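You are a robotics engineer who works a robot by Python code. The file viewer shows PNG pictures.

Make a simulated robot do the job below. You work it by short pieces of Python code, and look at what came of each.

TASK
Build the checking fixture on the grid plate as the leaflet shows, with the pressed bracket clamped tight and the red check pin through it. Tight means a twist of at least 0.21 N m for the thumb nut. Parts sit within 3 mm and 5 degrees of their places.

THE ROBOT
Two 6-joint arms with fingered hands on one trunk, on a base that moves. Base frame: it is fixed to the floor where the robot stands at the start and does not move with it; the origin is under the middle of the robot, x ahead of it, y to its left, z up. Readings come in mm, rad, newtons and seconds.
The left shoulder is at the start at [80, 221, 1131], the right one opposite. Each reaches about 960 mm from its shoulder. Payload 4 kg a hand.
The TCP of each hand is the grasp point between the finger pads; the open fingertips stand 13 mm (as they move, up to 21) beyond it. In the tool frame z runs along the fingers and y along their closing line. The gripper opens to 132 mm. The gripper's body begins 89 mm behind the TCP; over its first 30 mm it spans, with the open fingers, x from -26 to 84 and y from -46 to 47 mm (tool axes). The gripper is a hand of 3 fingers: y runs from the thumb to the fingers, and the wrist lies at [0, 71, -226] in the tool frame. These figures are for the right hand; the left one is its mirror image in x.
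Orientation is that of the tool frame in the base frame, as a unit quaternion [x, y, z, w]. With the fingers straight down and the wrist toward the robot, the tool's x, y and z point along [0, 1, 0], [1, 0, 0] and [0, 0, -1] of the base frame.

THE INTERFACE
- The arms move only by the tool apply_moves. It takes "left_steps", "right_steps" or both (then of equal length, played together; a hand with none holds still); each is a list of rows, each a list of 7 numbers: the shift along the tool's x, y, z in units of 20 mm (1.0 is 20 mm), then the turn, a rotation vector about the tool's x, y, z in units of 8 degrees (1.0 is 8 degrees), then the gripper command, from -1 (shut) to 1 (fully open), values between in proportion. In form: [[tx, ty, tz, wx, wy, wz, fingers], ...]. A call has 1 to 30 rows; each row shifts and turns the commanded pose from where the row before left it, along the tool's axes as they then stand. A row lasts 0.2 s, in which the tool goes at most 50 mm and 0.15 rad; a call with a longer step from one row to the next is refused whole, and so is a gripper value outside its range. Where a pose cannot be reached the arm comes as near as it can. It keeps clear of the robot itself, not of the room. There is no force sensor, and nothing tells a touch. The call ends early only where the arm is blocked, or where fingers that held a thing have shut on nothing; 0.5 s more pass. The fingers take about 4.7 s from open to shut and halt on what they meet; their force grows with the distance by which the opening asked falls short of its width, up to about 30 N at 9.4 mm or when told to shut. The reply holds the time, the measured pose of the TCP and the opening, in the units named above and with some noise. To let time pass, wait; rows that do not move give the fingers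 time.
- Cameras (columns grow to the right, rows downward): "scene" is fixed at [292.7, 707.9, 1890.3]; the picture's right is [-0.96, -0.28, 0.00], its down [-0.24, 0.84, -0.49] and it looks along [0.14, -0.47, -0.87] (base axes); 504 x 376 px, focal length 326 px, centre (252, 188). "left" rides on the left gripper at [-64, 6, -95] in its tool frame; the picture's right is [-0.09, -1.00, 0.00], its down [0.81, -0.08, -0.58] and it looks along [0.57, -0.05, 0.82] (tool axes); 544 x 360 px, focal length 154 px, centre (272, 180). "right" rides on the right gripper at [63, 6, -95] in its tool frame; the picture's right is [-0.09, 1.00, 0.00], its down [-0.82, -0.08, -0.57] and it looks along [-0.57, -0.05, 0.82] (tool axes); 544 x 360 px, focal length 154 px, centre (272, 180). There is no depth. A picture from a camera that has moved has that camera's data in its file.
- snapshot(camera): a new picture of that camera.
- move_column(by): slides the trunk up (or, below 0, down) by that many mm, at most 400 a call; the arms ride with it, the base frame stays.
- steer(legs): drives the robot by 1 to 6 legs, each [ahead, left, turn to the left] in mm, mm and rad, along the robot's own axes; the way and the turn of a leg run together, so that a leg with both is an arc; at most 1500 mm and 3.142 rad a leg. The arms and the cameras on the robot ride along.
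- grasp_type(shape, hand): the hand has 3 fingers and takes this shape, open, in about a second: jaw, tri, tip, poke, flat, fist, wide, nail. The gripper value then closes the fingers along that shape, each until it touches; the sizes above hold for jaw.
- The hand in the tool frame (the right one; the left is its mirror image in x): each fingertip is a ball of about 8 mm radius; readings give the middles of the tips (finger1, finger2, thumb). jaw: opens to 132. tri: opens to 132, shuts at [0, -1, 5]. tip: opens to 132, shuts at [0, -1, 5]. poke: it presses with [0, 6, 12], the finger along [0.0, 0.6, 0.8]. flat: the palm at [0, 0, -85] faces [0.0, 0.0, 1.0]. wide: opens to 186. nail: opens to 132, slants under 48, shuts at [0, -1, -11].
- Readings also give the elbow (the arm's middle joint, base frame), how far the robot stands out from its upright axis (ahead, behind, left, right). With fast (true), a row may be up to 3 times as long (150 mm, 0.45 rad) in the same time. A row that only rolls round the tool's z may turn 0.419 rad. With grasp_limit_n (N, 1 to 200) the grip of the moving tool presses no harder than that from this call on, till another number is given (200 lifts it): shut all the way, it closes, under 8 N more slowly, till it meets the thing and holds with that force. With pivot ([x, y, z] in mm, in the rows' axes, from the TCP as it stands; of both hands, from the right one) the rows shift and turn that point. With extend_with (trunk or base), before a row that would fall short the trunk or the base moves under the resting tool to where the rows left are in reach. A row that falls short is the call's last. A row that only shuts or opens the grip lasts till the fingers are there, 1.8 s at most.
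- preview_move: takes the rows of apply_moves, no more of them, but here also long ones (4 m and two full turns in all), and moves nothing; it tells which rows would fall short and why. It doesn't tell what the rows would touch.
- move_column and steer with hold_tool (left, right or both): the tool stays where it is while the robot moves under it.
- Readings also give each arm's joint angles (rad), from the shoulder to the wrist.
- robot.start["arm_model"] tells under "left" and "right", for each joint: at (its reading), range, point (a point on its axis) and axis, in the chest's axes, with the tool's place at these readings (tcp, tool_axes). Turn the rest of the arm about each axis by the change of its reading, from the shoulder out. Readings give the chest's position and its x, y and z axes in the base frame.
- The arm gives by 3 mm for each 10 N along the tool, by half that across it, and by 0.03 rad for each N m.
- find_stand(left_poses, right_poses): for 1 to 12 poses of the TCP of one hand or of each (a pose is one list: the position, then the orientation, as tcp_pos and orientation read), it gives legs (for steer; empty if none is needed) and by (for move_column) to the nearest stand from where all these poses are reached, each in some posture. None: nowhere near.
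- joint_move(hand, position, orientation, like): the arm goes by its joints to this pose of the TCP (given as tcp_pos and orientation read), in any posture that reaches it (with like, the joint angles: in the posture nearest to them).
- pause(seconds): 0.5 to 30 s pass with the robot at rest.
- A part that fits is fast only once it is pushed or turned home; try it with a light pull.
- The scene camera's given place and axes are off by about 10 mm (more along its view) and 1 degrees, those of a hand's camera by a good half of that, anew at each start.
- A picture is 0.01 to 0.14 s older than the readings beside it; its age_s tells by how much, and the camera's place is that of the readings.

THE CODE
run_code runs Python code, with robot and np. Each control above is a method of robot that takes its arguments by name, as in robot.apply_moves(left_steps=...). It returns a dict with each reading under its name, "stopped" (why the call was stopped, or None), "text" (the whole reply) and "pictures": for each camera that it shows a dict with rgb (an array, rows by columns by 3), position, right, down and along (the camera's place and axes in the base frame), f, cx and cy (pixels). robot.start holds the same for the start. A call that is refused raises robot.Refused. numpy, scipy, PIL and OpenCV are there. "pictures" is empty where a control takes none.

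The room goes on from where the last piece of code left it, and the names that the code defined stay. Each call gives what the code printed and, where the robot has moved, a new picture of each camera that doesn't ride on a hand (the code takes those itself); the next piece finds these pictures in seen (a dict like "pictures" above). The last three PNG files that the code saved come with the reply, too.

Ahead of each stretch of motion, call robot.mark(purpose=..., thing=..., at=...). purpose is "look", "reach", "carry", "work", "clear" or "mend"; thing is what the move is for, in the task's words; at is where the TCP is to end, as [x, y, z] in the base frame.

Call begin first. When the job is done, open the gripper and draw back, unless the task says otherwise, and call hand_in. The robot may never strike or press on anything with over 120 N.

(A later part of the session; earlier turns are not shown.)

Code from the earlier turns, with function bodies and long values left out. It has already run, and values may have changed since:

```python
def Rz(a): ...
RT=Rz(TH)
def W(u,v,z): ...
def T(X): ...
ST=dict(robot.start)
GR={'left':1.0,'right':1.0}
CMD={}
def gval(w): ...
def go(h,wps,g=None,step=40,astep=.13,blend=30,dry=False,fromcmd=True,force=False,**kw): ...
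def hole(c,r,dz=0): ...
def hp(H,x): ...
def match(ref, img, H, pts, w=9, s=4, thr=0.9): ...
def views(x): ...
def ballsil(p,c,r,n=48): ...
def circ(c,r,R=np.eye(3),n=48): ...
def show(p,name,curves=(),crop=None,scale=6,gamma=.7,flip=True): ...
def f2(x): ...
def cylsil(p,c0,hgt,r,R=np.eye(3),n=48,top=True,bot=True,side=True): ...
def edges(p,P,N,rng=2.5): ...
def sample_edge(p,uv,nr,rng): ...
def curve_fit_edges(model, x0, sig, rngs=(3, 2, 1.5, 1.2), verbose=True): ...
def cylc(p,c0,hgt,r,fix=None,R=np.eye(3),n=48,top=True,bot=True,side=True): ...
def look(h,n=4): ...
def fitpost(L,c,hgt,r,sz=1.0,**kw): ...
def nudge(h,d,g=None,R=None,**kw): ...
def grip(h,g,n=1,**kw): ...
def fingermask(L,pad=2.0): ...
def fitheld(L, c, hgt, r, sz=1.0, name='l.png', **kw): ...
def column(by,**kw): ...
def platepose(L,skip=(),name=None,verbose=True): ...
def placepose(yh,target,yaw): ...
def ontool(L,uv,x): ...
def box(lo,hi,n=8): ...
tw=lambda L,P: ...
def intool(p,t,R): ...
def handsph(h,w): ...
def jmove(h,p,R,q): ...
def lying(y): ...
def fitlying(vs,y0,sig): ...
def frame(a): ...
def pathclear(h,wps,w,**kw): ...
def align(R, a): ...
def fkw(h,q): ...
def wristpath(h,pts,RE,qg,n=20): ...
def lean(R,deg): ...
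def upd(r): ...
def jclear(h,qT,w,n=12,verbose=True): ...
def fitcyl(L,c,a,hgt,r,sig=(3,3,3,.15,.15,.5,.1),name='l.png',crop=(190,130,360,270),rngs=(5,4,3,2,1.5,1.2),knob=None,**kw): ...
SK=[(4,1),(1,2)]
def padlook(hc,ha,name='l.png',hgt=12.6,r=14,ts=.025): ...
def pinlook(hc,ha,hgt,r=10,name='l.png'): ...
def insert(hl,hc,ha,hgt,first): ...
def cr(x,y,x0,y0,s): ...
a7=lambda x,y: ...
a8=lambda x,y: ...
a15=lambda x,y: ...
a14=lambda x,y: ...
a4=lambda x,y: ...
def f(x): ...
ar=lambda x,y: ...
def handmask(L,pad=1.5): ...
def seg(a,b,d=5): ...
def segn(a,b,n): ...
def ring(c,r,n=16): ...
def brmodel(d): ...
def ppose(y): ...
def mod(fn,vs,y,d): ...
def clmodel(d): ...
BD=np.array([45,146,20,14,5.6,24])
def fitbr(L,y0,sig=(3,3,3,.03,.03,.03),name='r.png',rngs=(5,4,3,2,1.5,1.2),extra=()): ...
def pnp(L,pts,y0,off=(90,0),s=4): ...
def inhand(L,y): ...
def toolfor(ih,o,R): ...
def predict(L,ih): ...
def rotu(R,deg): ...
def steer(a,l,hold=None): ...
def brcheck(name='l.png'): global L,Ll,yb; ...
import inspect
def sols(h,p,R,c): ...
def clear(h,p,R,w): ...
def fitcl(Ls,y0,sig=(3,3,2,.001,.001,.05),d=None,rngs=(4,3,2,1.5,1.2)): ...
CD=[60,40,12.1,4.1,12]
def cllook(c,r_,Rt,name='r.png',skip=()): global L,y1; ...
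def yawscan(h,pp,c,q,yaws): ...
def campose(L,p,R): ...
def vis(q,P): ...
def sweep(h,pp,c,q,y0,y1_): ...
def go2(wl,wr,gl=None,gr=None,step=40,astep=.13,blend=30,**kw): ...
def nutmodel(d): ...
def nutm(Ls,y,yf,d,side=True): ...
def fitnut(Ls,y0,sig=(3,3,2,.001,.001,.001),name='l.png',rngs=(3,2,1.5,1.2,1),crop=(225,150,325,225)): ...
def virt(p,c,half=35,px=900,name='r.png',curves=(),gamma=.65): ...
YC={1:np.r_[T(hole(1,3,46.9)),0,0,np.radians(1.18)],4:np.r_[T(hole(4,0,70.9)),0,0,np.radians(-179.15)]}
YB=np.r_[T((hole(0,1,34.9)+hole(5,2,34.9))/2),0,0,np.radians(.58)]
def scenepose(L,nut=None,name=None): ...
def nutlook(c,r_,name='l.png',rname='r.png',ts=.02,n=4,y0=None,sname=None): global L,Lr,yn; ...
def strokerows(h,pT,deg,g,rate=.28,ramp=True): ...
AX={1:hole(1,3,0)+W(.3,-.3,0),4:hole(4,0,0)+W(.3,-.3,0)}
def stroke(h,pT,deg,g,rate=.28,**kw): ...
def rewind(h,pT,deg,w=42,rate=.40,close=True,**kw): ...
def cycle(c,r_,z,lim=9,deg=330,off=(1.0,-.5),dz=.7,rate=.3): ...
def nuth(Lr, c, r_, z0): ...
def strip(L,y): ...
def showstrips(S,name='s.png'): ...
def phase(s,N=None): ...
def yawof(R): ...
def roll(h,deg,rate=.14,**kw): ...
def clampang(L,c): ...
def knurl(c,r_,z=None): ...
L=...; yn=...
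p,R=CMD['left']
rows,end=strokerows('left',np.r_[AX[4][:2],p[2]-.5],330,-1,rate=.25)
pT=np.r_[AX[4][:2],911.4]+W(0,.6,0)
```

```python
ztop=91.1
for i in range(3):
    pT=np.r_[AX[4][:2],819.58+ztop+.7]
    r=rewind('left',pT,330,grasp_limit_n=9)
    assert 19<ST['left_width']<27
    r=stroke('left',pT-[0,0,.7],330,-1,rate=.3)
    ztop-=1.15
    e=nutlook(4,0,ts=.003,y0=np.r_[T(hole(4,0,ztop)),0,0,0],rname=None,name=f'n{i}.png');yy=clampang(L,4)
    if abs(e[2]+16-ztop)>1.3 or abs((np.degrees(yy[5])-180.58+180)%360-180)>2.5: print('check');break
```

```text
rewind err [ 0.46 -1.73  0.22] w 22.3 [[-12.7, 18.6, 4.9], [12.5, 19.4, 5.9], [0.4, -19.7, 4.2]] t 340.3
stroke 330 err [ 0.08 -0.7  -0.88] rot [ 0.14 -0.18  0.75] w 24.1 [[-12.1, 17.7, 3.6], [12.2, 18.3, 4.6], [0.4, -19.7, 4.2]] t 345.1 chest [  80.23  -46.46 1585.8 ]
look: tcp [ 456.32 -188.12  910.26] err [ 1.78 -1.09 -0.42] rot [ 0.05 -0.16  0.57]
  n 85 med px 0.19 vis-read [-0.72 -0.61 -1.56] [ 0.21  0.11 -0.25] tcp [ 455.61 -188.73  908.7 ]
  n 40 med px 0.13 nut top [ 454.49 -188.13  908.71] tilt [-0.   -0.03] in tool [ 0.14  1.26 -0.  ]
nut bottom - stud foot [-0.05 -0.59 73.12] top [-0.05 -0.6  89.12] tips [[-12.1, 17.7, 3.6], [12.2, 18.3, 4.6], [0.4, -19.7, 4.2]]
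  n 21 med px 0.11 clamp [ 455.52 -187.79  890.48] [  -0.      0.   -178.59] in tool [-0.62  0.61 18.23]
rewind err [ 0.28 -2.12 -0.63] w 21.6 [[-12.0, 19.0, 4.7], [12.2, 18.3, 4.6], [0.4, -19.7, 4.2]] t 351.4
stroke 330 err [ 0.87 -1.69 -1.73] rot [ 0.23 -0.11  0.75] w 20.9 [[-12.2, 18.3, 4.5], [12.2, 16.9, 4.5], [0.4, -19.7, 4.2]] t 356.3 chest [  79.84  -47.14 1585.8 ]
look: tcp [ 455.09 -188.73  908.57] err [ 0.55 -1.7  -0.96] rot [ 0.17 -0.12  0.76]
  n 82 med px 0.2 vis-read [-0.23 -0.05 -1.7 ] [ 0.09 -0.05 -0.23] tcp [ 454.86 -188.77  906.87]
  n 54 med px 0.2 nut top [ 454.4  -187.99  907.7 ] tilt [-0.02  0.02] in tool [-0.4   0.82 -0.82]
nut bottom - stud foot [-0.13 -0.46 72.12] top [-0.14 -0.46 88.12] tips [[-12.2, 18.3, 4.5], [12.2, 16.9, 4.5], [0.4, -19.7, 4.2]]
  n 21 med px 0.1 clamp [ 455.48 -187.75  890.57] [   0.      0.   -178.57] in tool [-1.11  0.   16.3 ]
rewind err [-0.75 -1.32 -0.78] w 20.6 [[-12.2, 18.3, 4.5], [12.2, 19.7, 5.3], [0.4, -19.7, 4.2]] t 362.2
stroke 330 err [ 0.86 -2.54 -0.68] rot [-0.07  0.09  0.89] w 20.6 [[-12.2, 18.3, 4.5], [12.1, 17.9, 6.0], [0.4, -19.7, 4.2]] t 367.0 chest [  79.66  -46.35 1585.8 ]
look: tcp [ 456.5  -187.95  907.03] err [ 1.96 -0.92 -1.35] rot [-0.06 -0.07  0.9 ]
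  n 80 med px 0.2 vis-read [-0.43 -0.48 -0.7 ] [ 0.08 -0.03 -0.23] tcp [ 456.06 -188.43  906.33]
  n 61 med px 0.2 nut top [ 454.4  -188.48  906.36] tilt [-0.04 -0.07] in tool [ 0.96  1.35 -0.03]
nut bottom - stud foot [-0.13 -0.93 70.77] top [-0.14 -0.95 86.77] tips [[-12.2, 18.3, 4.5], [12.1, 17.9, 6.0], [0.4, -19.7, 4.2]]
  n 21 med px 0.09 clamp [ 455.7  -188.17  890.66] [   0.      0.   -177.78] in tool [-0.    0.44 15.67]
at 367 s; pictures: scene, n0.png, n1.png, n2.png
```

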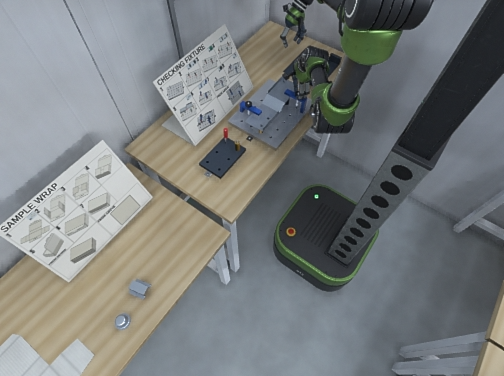

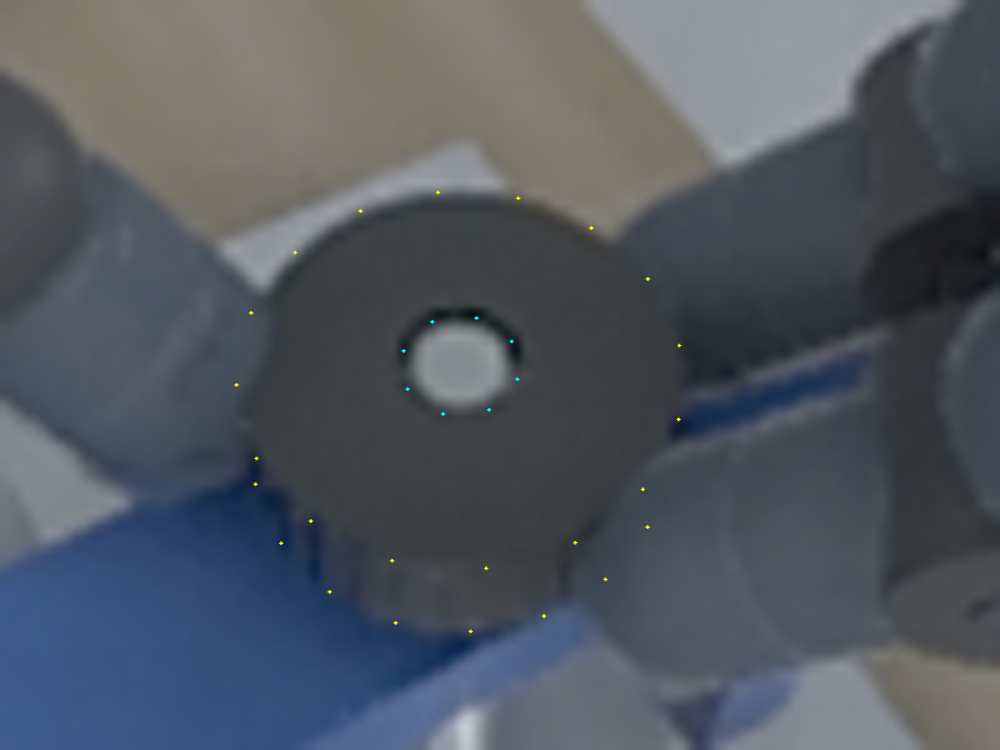

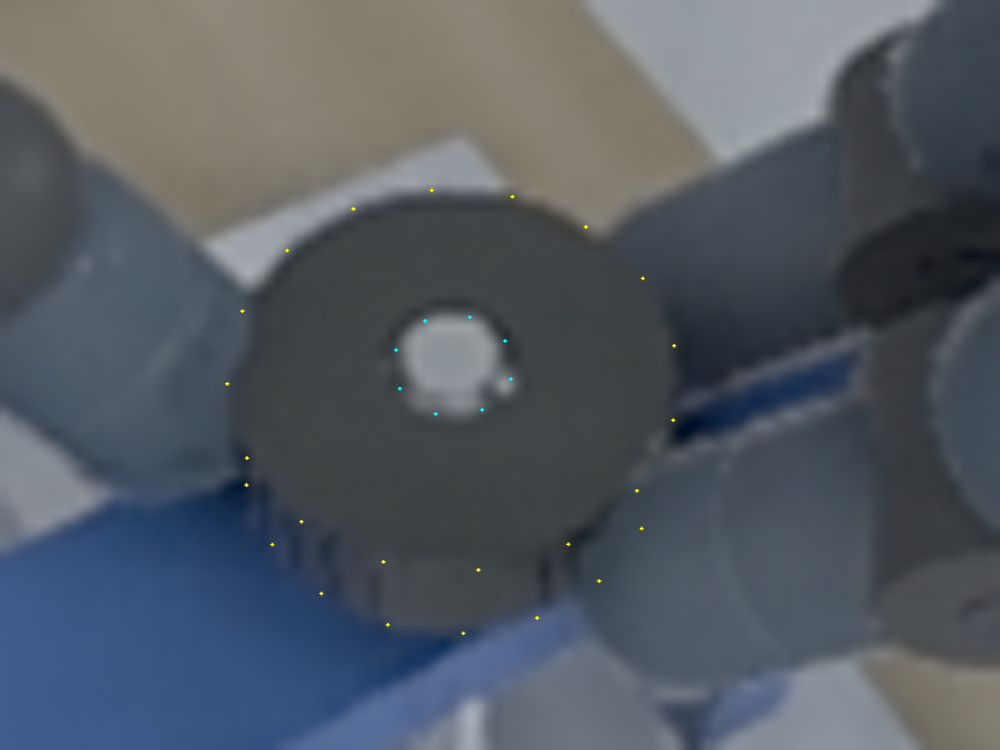

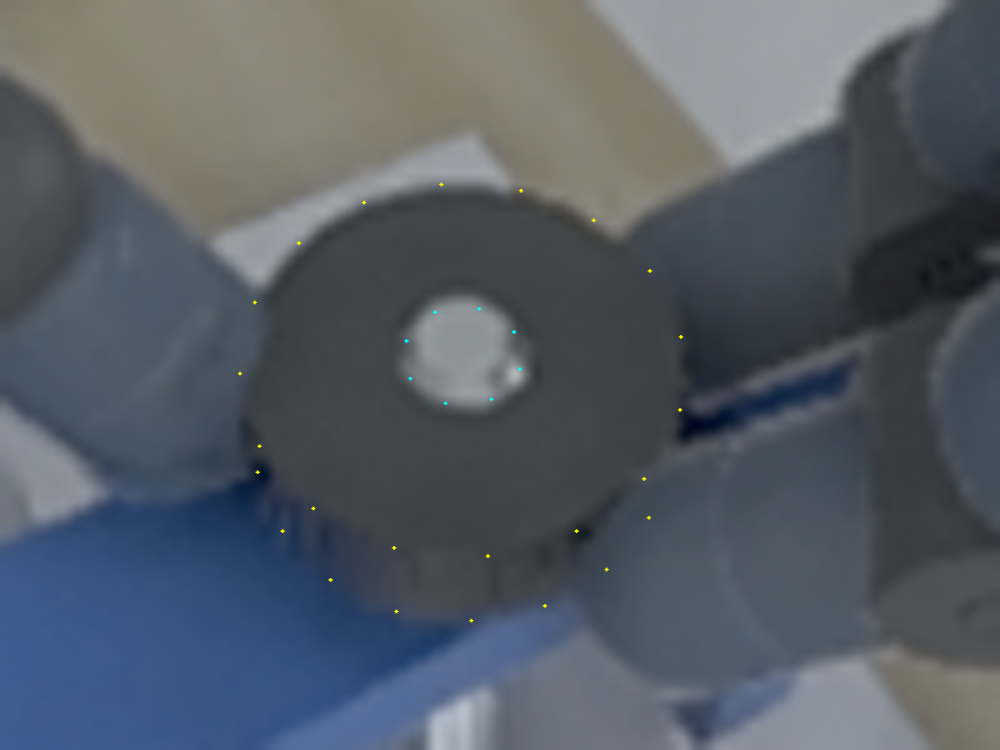

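```python
YC[4][5]=np.radians(-177.8)
S=[];knurl(4,0);yy=clampang(L,4)
Lr=handmask(platepose(look('right',6),skip=SK));y_=fitcl([Lr],YC[4],sig=(1,1,.5,.0001,.0001,.05),rngs=(2,1.5,1.2))
show(L,'s.png',[mod(clmodel,[L],yy,CD)[0][1][:48],mod(brmodel,[L],YB,BD)[0][1]],(60,40,484,360),3)
virt(Lr,hole(4,0,65),half=70,curves=[mod(clmodel,[L],yy,CD)[0][1][:48]])
```

```text
look: tcp [ 456.5  -187.95  907.03] err [ 1.96 -0.92 -1.35] rot [-0.06 -0.07  0.9 ]
  n 83 med px 0.24 vis-read [-0.72  0.18 -0.96] [-0.1   0.23 -0.1 ] tcp [ 455.78 -187.77  906.07]
  n 63 med px 0.21 nut top [ 454.16 -187.8   906.16] tilt [-0.04 -0.07] in tool [ 0.93  1.33 -0.09]
nut bottom - stud foot [-0.37 -0.24 70.57] top [-0.38 -0.26 86.57] tips [[-12.2, 18.3, 4.5], [12.1, 17.9, 6.0], [0.4, -19.7, 4.2]]
>> lag 1.11 yaw -123.89 knurl (-2.16, 157) nut angle mod 12 6.0
  n 21 med px 0.08 clamp [ 455.43 -187.57  890.68] [   0.     -0.   -177.62] in tool [ 0.    0.46 15.39]
look: tcp [ 619.77 -380.19  963.51] err [-0.23 -0.19 -0.49] rot [0.43 0.01 0.08]
holes [(3, 3), (4, 3), (5, 0)] res 0.28 vis-read [ 0.68 -0.21  0.45] [-0.04  0.03  0.1 ] tcp [ 620.46 -380.4   963.97]
  n 38 med px 0.13 clamp [ 455.12 -186.61  890.47] [   0.   -0. -177.] in tool [-221.33 -125.22   75.01]
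at 367 s; pictures: l.png, s.png, r.png
```

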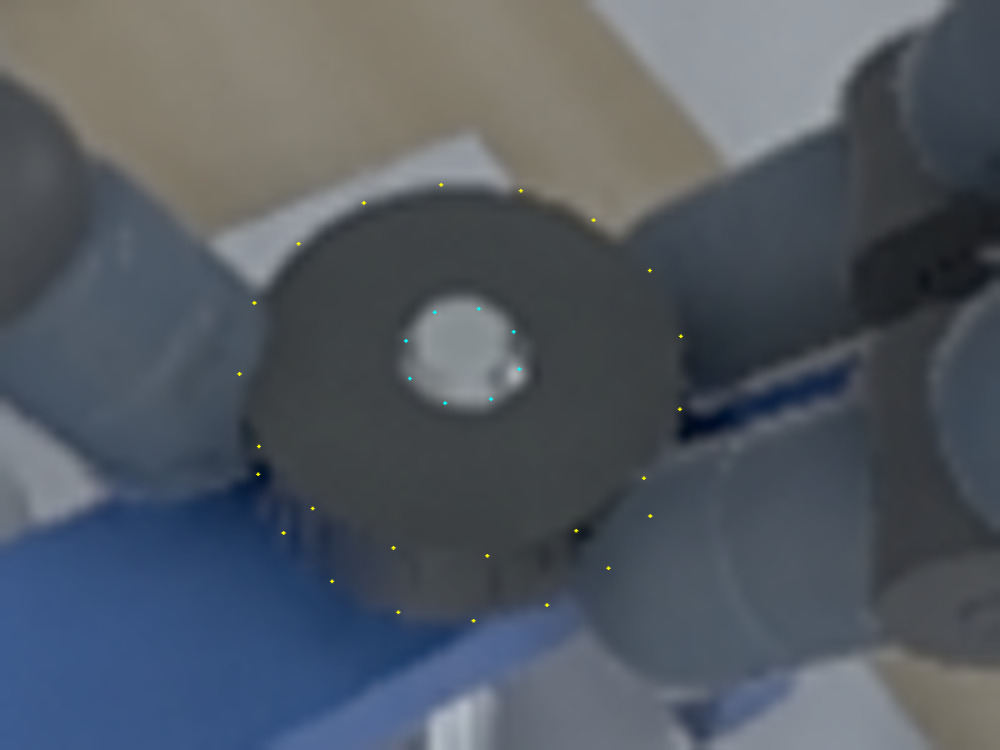

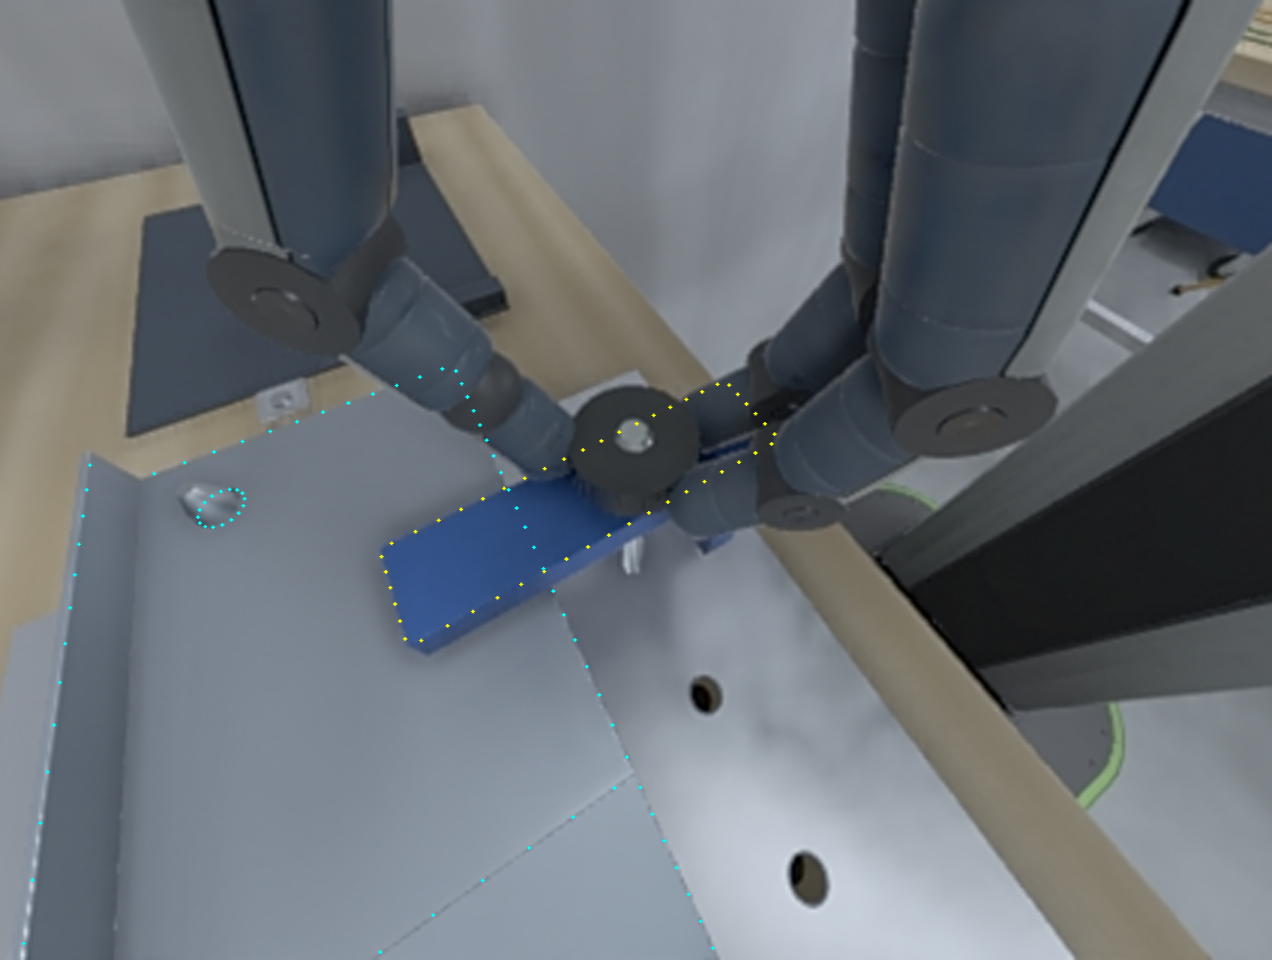

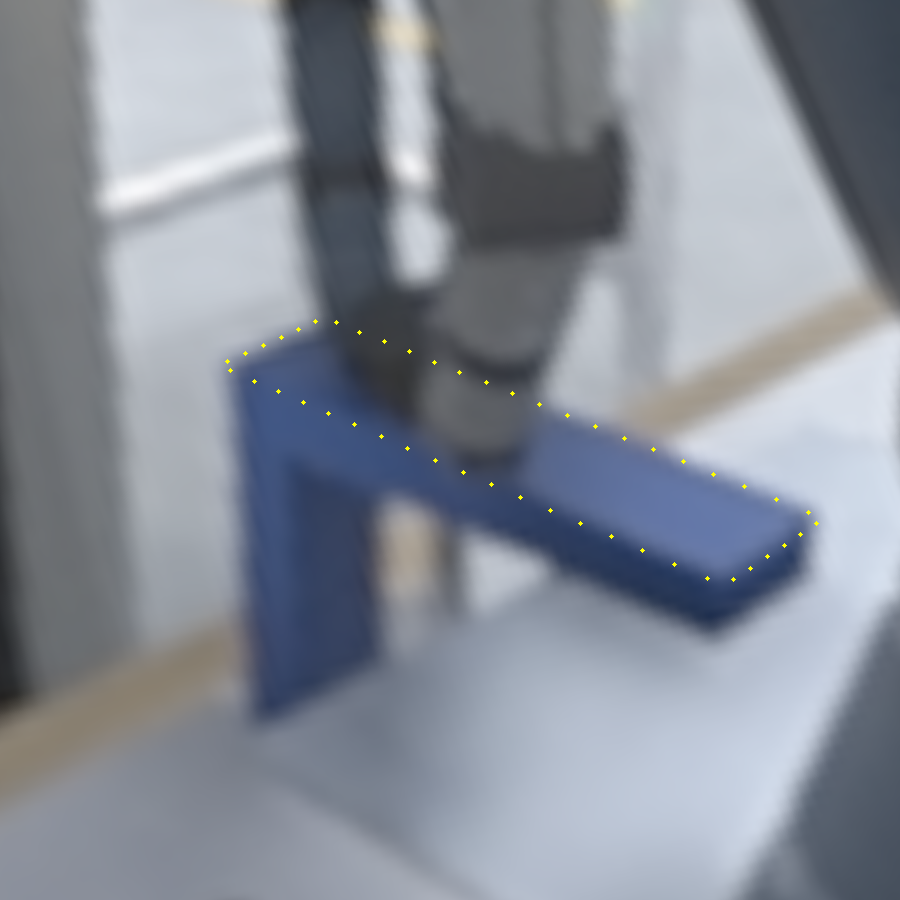

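```python
pT=np.r_[AX[4][:2],908.6]+W(-.3,.3,0)
rows,end=strokerows('left',pT+[0,0,4],-290,gval(42),.36);rows[-1][2]=4/20
rows=[[0,0,0,0,0,0,gval(42)]]+rows+[[0,0,0,0,0,0,-1]]
r=upd(robot.apply_moves(left_steps=rows,grasp_limit_n=28));assert not r['stopped'],r['text']
CMD['left']=(pT,end[1]);GR['left']=-1
knurl(4,0);yy=clampang(L,4)
r=stroke('left',pT-[0,0,.3],102,-1,rate=.22);knurl(4,0);yy=clampang(L,4);showstrips(S)
```

```text
look: tcp [ 455.07 -188.66  907.18] err [ 0.83 -1.93 -1.42] rot [ 0.06 -0.3   0.7 ]
  n 169 med px 0.21 vis-read [ 0.21  0.28 -0.69] [-0.09  0.06 -0.02] tcp [ 455.28 -188.38  906.5 ]
  n 52 med px 0.25 nut top [ 453.5  -187.44  905.4 ] tilt [-0.09 -0.01] in tool [1.96 0.47 1.09]
nut bottom - stud foot [-1.01  0.09 69.82] top [-1.04  0.09 85.82] tips [[-11.5, 16.4, 4.8], [11.5, 17.8, 5.0], [0.1, -19.8, 2.8]]
>> lag 0.75 yaw 165.75 knurl (-2.65, 155) nut angle mod 12 7.1
  n 32 med px 0.11 clamp [ 455.28 -187.13  890.74] [  -0.      0.   -178.32] in tool [ 0.36  1.19 15.75]
stroke 102 err [-1.07 -1.1  -0.8 ] rot [ 0.08 -0.09  0.54] w 23.2 [[-11.5, 16.4, 4.8], [11.7, 16.9, 3.3], [0.1, -19.8, 2.8]] t 375.7 chest [  79.79  -48.75 1584.8 ]
look: tcp [ 453.74 -187.14  908.83] err [-0.5  -0.41  0.53] rot [ 0.01 -0.04  0.59]
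  n 191 med px 0.2 vis-read [-0.52 -0.68 -2.63] [ 0.1  -0.21 -0.08] tcp [ 453.22 -187.82  906.2 ]
  n 57 med px 0.19 nut top [ 454.52 -187.12  906.18] tilt [0.   0.02] in tool [1.21 0.85 0.02]
nut bottom - stud foot [-0.02  0.41 70.6 ] top [-0.02  0.42 86.6 ] tips [[-11.5, 16.4, 4.8], [11.7, 16.9, 3.3], [0.1, -19.8, 2.8]]
>> lag 0.53 yaw 63.53 knurl (-3.35, 178) nut angle mod 12 0.2
  n 13 med px 0.1 clamp [ 454.52 -187.23  890.33] [   0.     -0.   -178.09] in tool [ 1.12  0.83 15.87]
at 376 s; pictures: scene, l.png, s.png
```

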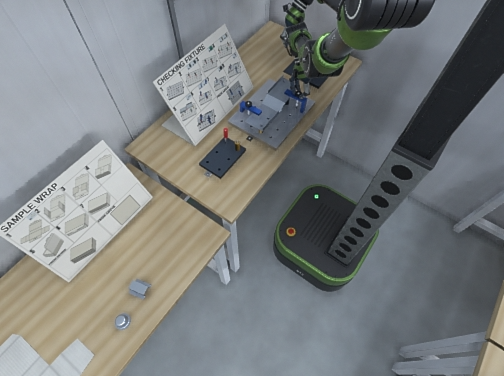

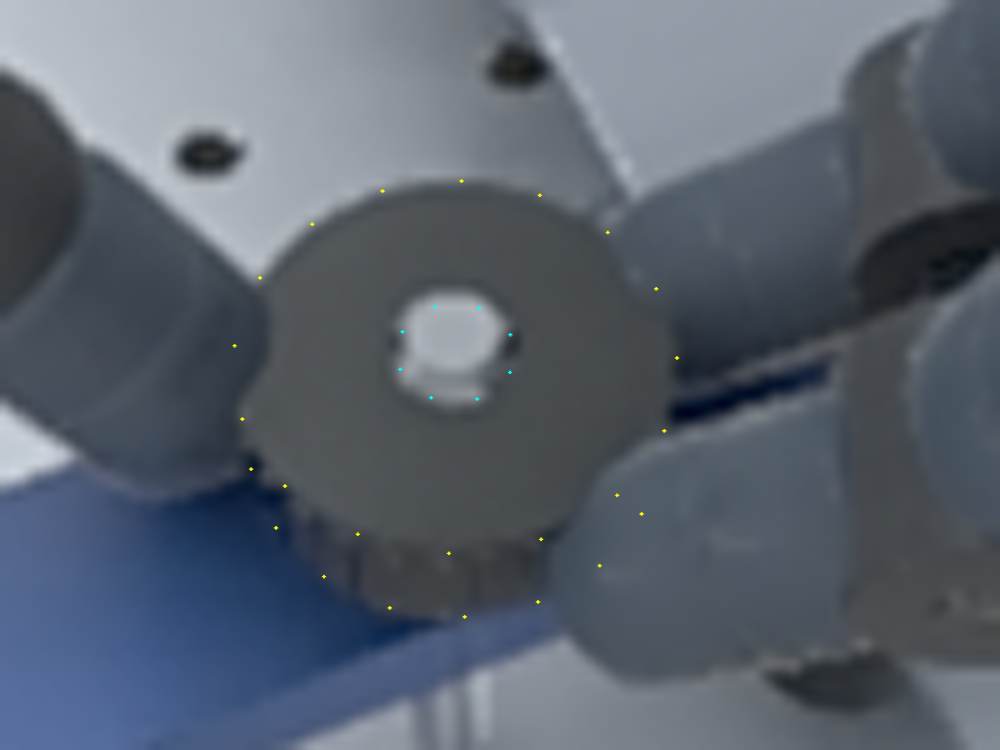

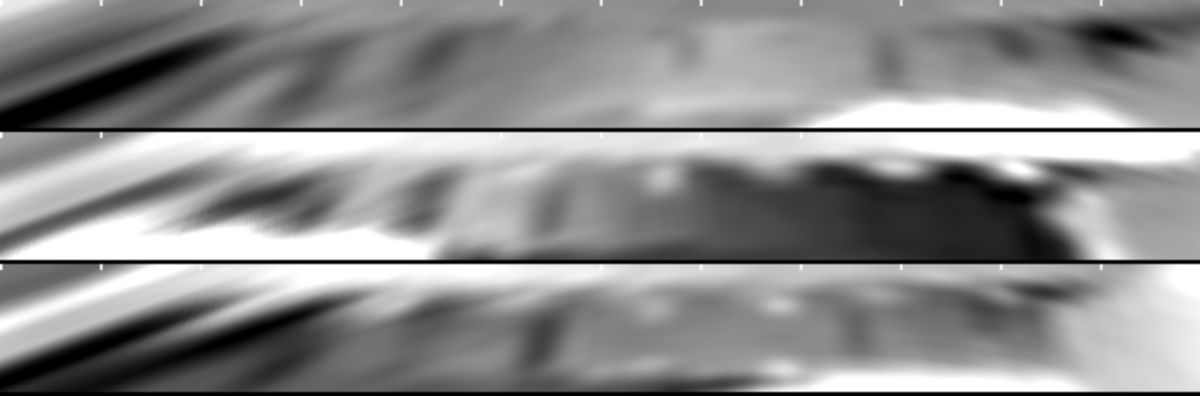

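```python
ph0=-3.0
for dg in(54,30,30,30):
    r=roll('left',dg,rate=.14);knurl(4,0);yy=clampang(L,4)
    sl=(phase(S[-1],30)[0]-ph0+6)%12-6;lag=(yawof(L['R'])-yawof(CMD['left'][1])+180)%360-180
    print('slip',sl,'lag',lag)
    if abs(sl)>2.2 or lag>1.2: break
showstrips(S[1:])
```

```text
look: tcp [ 454.23 -186.89  907.32] err [-0.01 -0.16 -0.98] rot [0.39 0.18 1.06]
  n 137 med px 0.27 vis-read [-0.75  0.19 -1.45] [-0.03 -0.18 -0.12] tcp [ 453.48 -186.7   905.87]
  n 59 med px 0.25 nut top [ 454.53 -187.4   906.31] tilt [0.09 0.01] in tool [ 0.91  0.87 -0.44]
nut bottom - stud foot [-0.04  0.13 70.73] top [-0.01  0.13 86.73] tips [[-11.5, 16.4, 4.8], [11.7, 16.9, 3.3], [0.1, -19.8, 2.8]]
>> lag 1.05 yaw 10.05 knurl (-2.96, 284) nut angle mod 12 7.1
  n 28 med px 0.2 clamp [ 454.69 -187.61  890.72] [   0.     -0.   -178.09] in tool [ 1.05  1.16 15.14]
slip 0.040000000000000036 lag 1.0545524121502012
look: tcp [ 453.48 -186.96  906.26] err [-0.76 -0.23 -2.04] rot [0.32 0.05 1.05]
  n 198 med px 0.29 vis-read [ 0.22  0.54 -0.84] [-0.12  0.   -0.11] tcp [ 453.69 -186.42  905.42]
  n 54 med px 0.19 nut top [ 454.31 -187.52  905.73] tilt [0.06 0.01] in tool [ 0.95  0.82 -0.32]
nut bottom - stud foot [-0.25  0.01 70.15] top [-0.23  0.01 86.15] tips [[-11.5, 16.4, 4.8], [12.0, 17.5, 4.2], [0.1, -19.8, 2.8]]
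>> lag 1.14 yaw -19.86 knurl (1.27, 212) nut angle mod 12 5.4
  n 30 med px 0.11 clamp [ 454.63 -187.64  890.44] [   0.      0.   -178.12] in tool [ 1.3   0.89 14.97]
slip 4.27 lag 1.1408088940505934
at 379 s; pictures: scene, l.png, s.png
```

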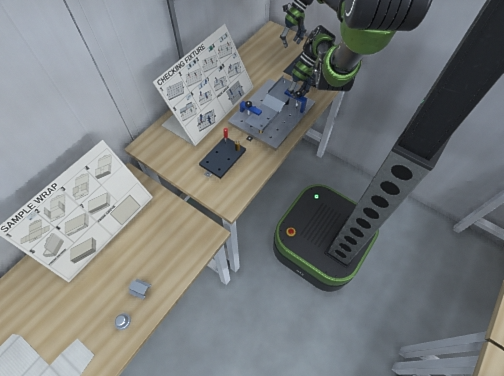

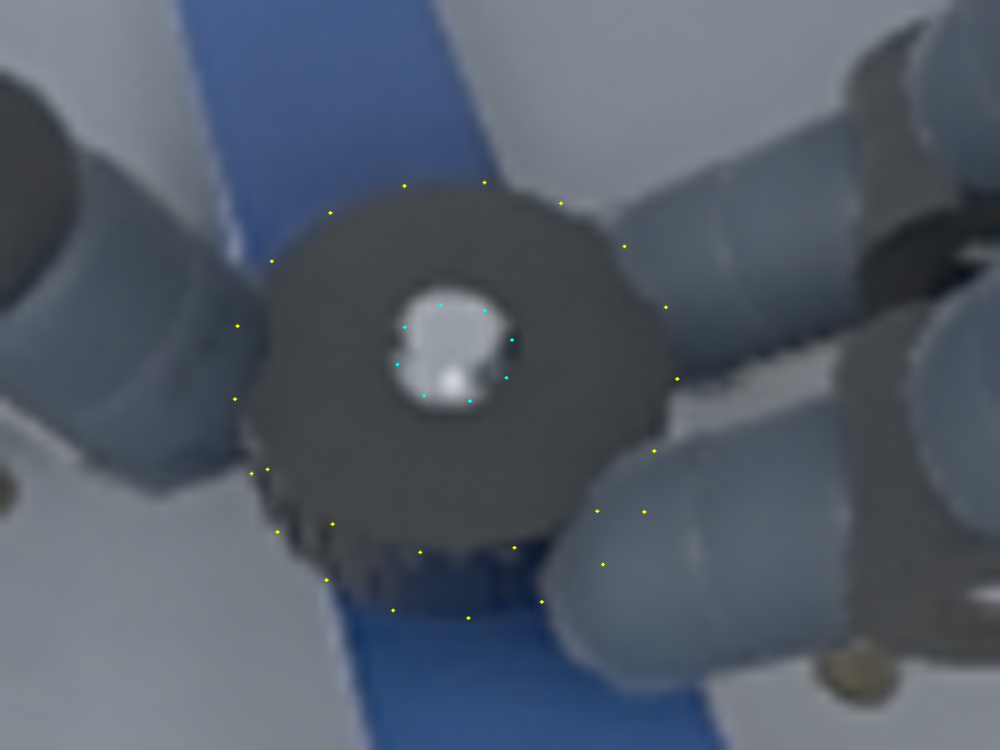

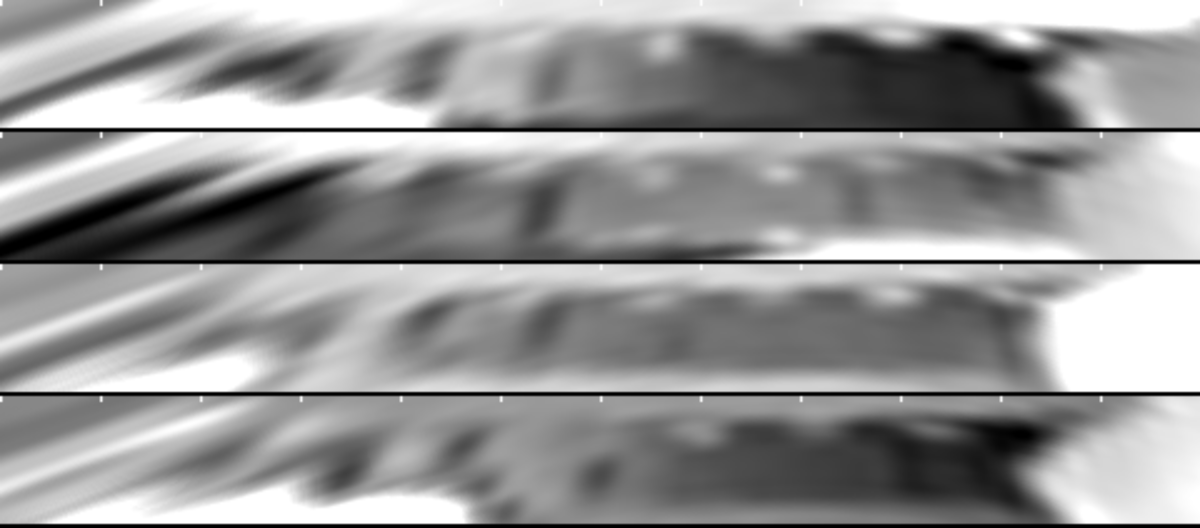

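```python
ph=phase(S[-1],30)[0]
r=roll('left',7,rate=.07);knurl(4,0);sl=(phase(S[-1],30)[0]-ph+2)%12-2;print('slip',sl)
if sl>4:
    Ra=look('left',1)['R'];Lload=L
    robot.mark(purpose='clear',thing='second thumb nut',at=list(CMD['left'][0]))
    r=grip('left',gval(44));knurl(4,0)
    Rb=look('left',1)['R']
    print('spring-back deg: read',yawof(Ra)-yawof(Rb),'vision',yawof(Lload['R'])-yawof(L['R']),'-> N m',np.radians(yawof(Ra)-yawof(Rb))/.03)
yy=clampang(L,4);showstrips(S[-3:]);print(ST['left_joint angles'])
```

```text
look: tcp [ 454.64 -186.3   907.87] err [ 0.4   0.44 -0.43] rot [0.38 0.07 1.25]
  n 218 med px 0.29 vis-read [-0.16 -0.63 -2.13] [-0.05 -0.03 -0.02] tcp [ 454.48 -186.93  905.74]
  n 54 med px 0.21 nut top [ 453.79 -187.65  906.42] tilt [ 0.02 -0.02] in tool [-0.29  0.95 -0.68]
nut bottom - stud foot [-0.75 -0.11 70.84] top [-0.75 -0.12 86.84] tips [[-11.5, 16.4, 4.8], [11.9, 17.2, 2.6], [0.1, -19.8, 2.8]]
>> lag 1.25 yaw -26.75 knurl (-3.88, 386) nut angle mod 12 5.4
slip 6.85
look: tcp [ 454.64 -186.3   907.87] err [ 0.4   0.44 -0.43] rot [0.38 0.07 1.25]
w 44.9 [[-11.4, 29.8, 4.7], [11.4, 29.3, 4.9], [0.0, -30.0, 4.0]] t 380.6
look: tcp [ 455.42 -188.5   907.79] err [ 1.18 -1.76 -0.51] rot [0.12 0.06 0.98]
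  n 226 med px 0.22 vis-read [-1.11  0.37 -1.66] [-0.11  0.    0.08] tcp [ 454.31 -188.13  906.12]
  n 77 med px 0.18 nut top [ 454.3  -187.4   905.85] tilt [0.09 0.05] in tool [-0.35 -0.64  0.28]
nut bottom - stud foot [-0.27  0.12 70.27] top [-0.24  0.13 86.27] tips [[-11.4, 29.8, 4.7], [11.4, 29.3, 4.9], [0.0, -30.0, 4.0]]
>> lag 0.91 yaw -27.09 knurl (-1.77, 296) nut angle mod 12 7.1
look: tcp [ 455.42 -188.5   907.79] err [ 1.18 -1.76 -0.51] rot [0.12 0.06 0.98]
spring-back deg: read 0.27136803090047934 vision 0.3374647374561164 -> N m 0.15787552079556924
  n 35 med px 0.15 clamp [ 454.68 -187.58  890.43] [   0.      0.   -178.08] in tool [ 0.08 -0.62 15.7 ]
[-1.016, 0.387, 0.0, 0.941, -0.59, -1.714, -0.99]
at 381 s; pictures: scene, l.png, s.png
```

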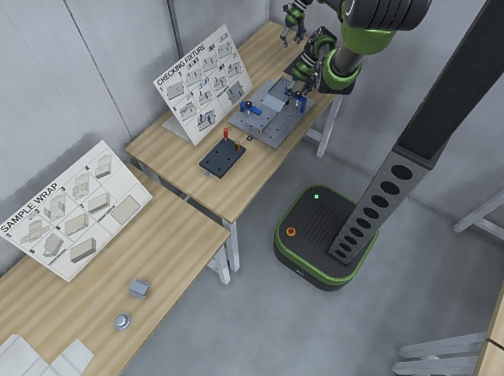

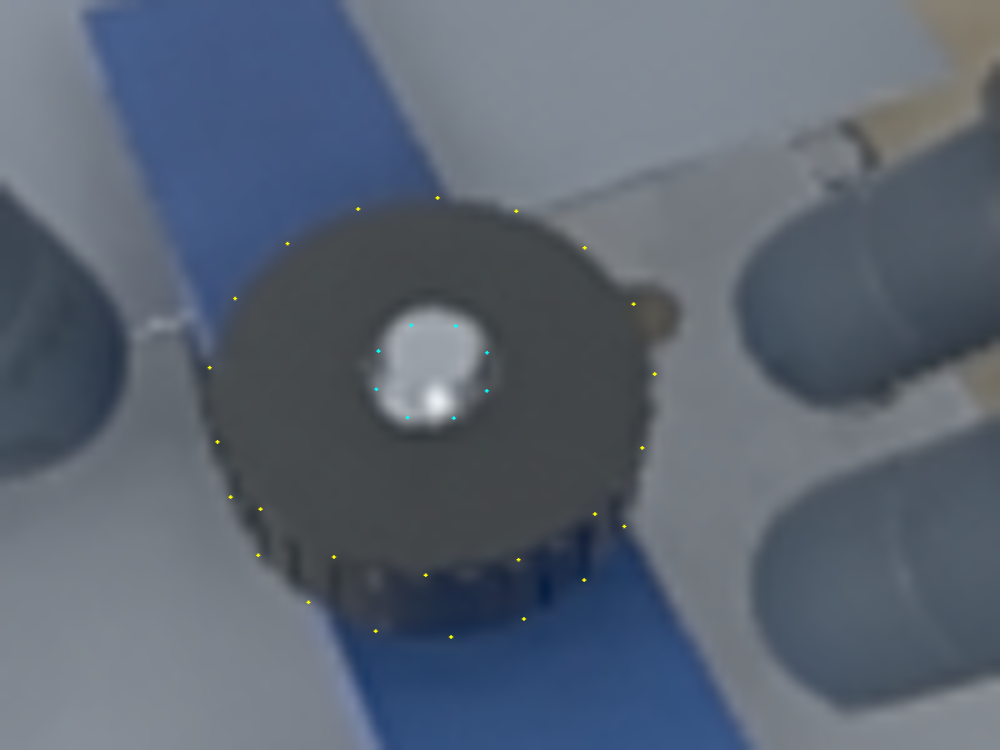

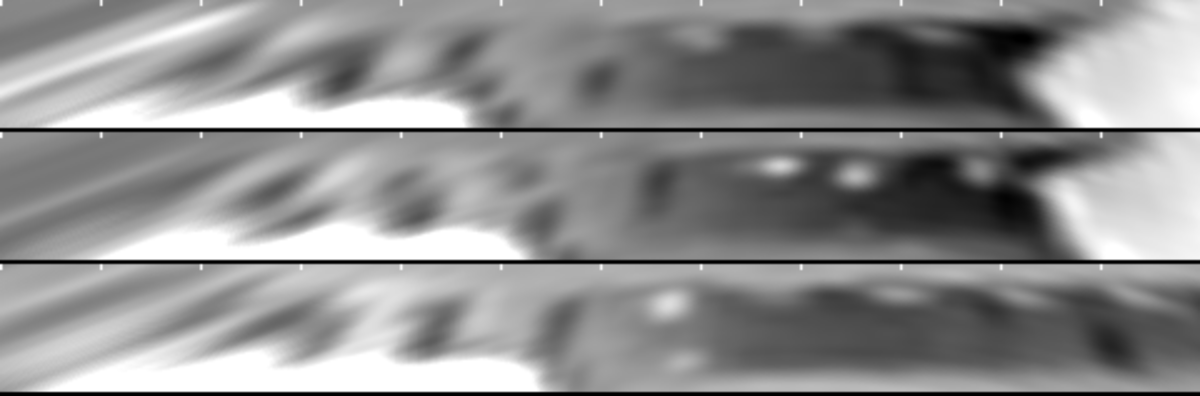

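```python
robot.mark(purpose='work',thing='second thumb nut',at=list(CMD['left'][0]))
S=S[-1:]
p,R=CMD['left'];d=W(0,1.0,-.6)
r=upd(robot.apply_moves(left_steps=[[*[float(x) for x in R.T@d/20],0,0,0,-1],[0,0,0,0,0,0,-1]],grasp_limit_n=200));CMD['left']=(p+d,R);GR['left']=-1
knurl(4,0)
r=roll('left',8,rate=.07);knurl(4,0)
r=roll('left',8,rate=.07);knurl(4,0)
yy=clampang(L,4);showstrips(S)
```

```text
look: tcp [ 453.75 -186.41  906.16] err [-0.49 -0.68 -1.54] rot [0.24 0.04 1.16]
  n 225 med px 0.27 vis-read [ 0.4  -0.79 -0.79] [-0.13 -0.21  0.15] tcp [ 454.15 -187.2   905.37]
  n 68 med px 0.19 nut top [ 454.45 -187.38  905.58] tilt [0.02 0.02] in tool [ 0.35  0.03 -0.21]
nut bottom - stud foot [-0.1   0.14 70.  ] top [-0.09  0.15 86.  ] tips [[-12.3, 20.1, 4.7], [12.1, 20.5, 5.5], [-0.2, -23.3, 3.2]]
>> lag 0.92 yaw -27.08 knurl (-2.11, 307) nut angle mod 12 6.8
look: tcp [ 454.56 -185.85  906.56] err [ 0.32 -0.12 -1.14] rot [-0.16  0.03  0.95]
  n 202 med px 0.29 vis-read [ 0.   -1.26 -1.5 ] [-0.16 -0.12  0.1 ] tcp [ 454.56 -187.11  905.06]
  n 55 med px 0.21 nut top [ 454.07 -187.41  906.12] tilt [-0.01  0.  ] in tool [-0.22  0.54 -1.06]
nut bottom - stud foot [-0.47  0.12 70.54] top [-0.47  0.12 86.54] tips [[-11.9, 16.9, 4.1], [12.7, 15.7, 5.4], [-0.2, -20.4, 2.8]]
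>> lag 0.8 yaw -35.2 knurl (5.0, 428) nut angle mod 12 5.8
look: tcp [ 454.43 -187.07  908.57] err [ 0.19 -1.34  0.87] rot [0.04 0.01 1.6 ]
  n 187 med px 0.3 vis-read [ 0.4  -0.28 -3.55] [-0.1  -0.06  0.1 ] tcp [ 454.82 -187.35  905.02]
  n 55 med px 0.24 nut top [ 454.44 -187.76  905.52] tilt [ 0.03 -0.05] in tool [-0.01  0.55 -0.5 ]
nut bottom - stud foot [-0.11 -0.21 69.94] top [-0.1  -0.22 85.94] tips [[-11.9, 16.9, 4.1], [12.7, 15.7, 5.4], [-0.2, -20.4, 2.8]]
>> lag 1.48 yaw -42.52 knurl (-4.89, 236) nut angle mod 12 0.6
  n 20 med px 0.08 clamp [ 454.79 -187.6   890.44] [   0.     0.  -178.1] in tool [ 0.12  0.21 14.58]
at 384 s; pictures: scene, l.png, s.png
```

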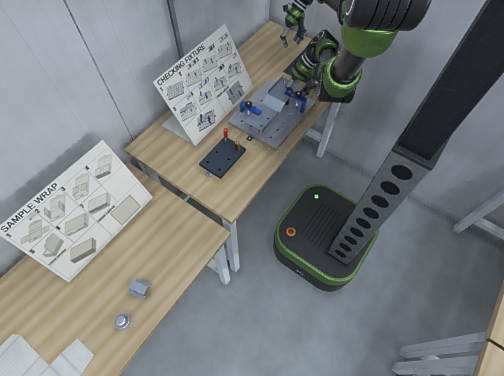

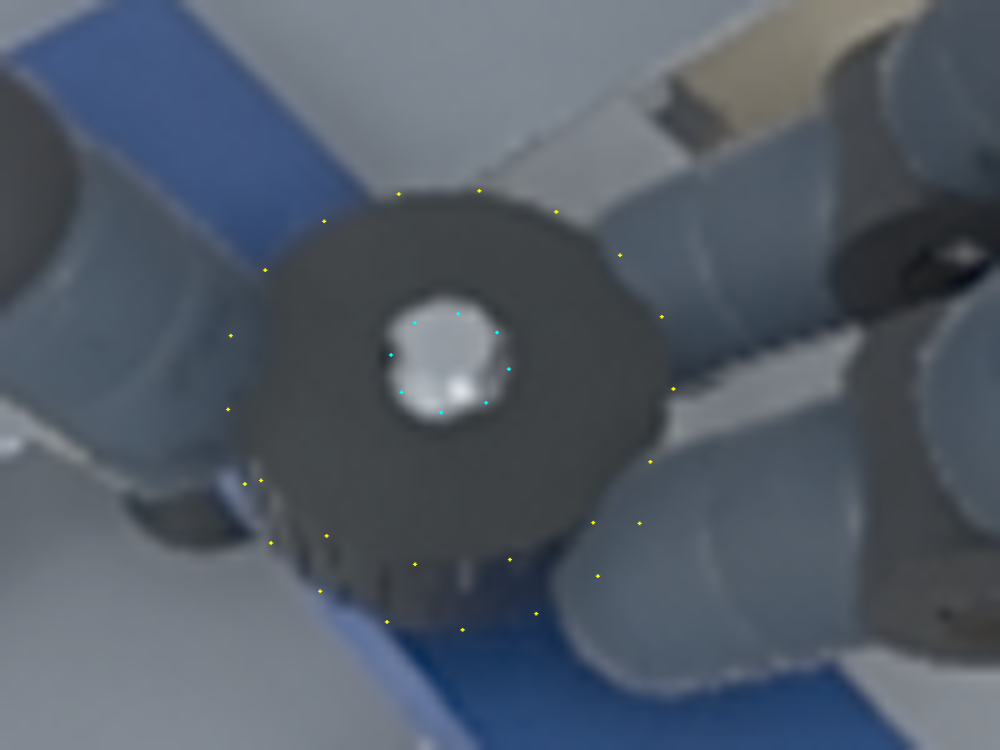

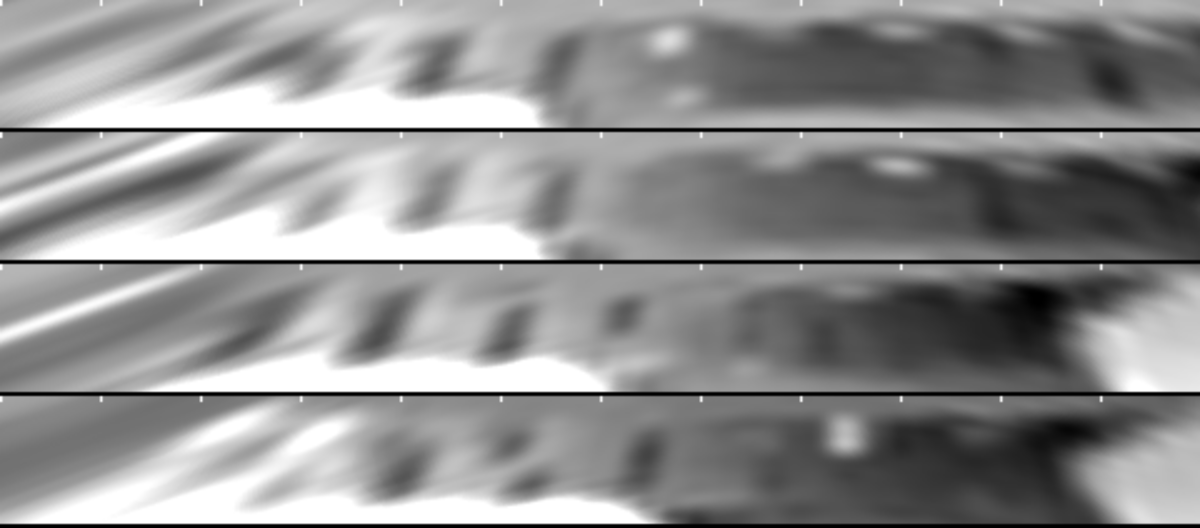

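```python
r=roll('left',7,rate=.07);knurl(4,0)
Ra=look('left',1)['R'];Lload=L
robot.mark(purpose='clear',thing='second thumb nut',at=list(CMD['left'][0]))
r=grip('left',gval(44));knurl(4,0)
Rb=look('left',1)['R']
print('spring-back deg: read',yawof(Ra)-yawof(Rb),'vision',yawof(Lload['R'])-yawof(L['R']),'-> N m',np.radians(yawof(Ra)-yawof(Rb))/.03)
yy=clampang(L,4);showstrips(S[-3:]);print(ST['left_joint angles'])
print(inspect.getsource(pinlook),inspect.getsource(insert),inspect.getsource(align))
```

```text
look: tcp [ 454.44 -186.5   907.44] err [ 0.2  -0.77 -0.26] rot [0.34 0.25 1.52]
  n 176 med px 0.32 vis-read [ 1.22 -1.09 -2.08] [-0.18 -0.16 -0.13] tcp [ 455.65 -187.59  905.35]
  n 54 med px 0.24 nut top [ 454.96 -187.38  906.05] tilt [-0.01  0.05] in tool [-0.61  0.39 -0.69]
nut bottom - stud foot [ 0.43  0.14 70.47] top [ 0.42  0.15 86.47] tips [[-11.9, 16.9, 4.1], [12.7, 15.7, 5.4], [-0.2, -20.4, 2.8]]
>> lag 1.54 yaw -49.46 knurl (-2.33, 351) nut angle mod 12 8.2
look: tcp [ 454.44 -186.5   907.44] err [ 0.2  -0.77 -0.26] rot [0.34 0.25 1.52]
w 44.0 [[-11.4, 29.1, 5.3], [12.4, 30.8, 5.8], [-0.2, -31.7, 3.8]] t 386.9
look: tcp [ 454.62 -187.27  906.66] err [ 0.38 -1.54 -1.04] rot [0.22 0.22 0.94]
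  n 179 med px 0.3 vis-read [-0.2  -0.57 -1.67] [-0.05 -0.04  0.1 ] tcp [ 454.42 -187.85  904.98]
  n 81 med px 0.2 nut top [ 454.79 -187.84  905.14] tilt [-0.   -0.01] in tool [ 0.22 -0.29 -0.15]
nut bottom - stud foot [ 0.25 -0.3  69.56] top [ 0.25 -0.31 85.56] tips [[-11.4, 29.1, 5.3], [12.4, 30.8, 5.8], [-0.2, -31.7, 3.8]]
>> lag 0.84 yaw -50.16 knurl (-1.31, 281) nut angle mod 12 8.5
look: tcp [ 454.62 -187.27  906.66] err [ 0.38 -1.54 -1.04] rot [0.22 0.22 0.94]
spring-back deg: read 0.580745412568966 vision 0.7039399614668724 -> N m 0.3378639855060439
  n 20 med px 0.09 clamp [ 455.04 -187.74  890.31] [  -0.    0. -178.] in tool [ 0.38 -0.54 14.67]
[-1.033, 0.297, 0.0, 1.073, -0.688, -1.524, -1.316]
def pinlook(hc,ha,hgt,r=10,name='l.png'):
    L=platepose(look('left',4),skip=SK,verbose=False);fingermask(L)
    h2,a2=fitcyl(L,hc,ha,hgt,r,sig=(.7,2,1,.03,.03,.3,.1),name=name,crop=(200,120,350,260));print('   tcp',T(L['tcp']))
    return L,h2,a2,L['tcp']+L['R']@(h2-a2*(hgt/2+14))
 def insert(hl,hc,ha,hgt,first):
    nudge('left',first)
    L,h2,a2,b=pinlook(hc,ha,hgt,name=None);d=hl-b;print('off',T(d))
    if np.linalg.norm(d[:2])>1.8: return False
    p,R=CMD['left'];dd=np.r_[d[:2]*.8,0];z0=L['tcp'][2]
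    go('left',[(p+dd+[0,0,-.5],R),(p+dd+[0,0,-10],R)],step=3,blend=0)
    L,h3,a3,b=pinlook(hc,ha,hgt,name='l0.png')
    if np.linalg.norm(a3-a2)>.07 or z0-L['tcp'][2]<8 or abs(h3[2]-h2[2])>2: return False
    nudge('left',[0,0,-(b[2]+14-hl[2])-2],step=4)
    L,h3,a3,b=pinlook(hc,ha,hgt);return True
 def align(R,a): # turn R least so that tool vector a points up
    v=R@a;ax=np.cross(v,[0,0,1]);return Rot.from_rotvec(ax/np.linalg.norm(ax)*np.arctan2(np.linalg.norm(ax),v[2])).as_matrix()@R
at 387 s; pictures: scene, l.png, s.png
```

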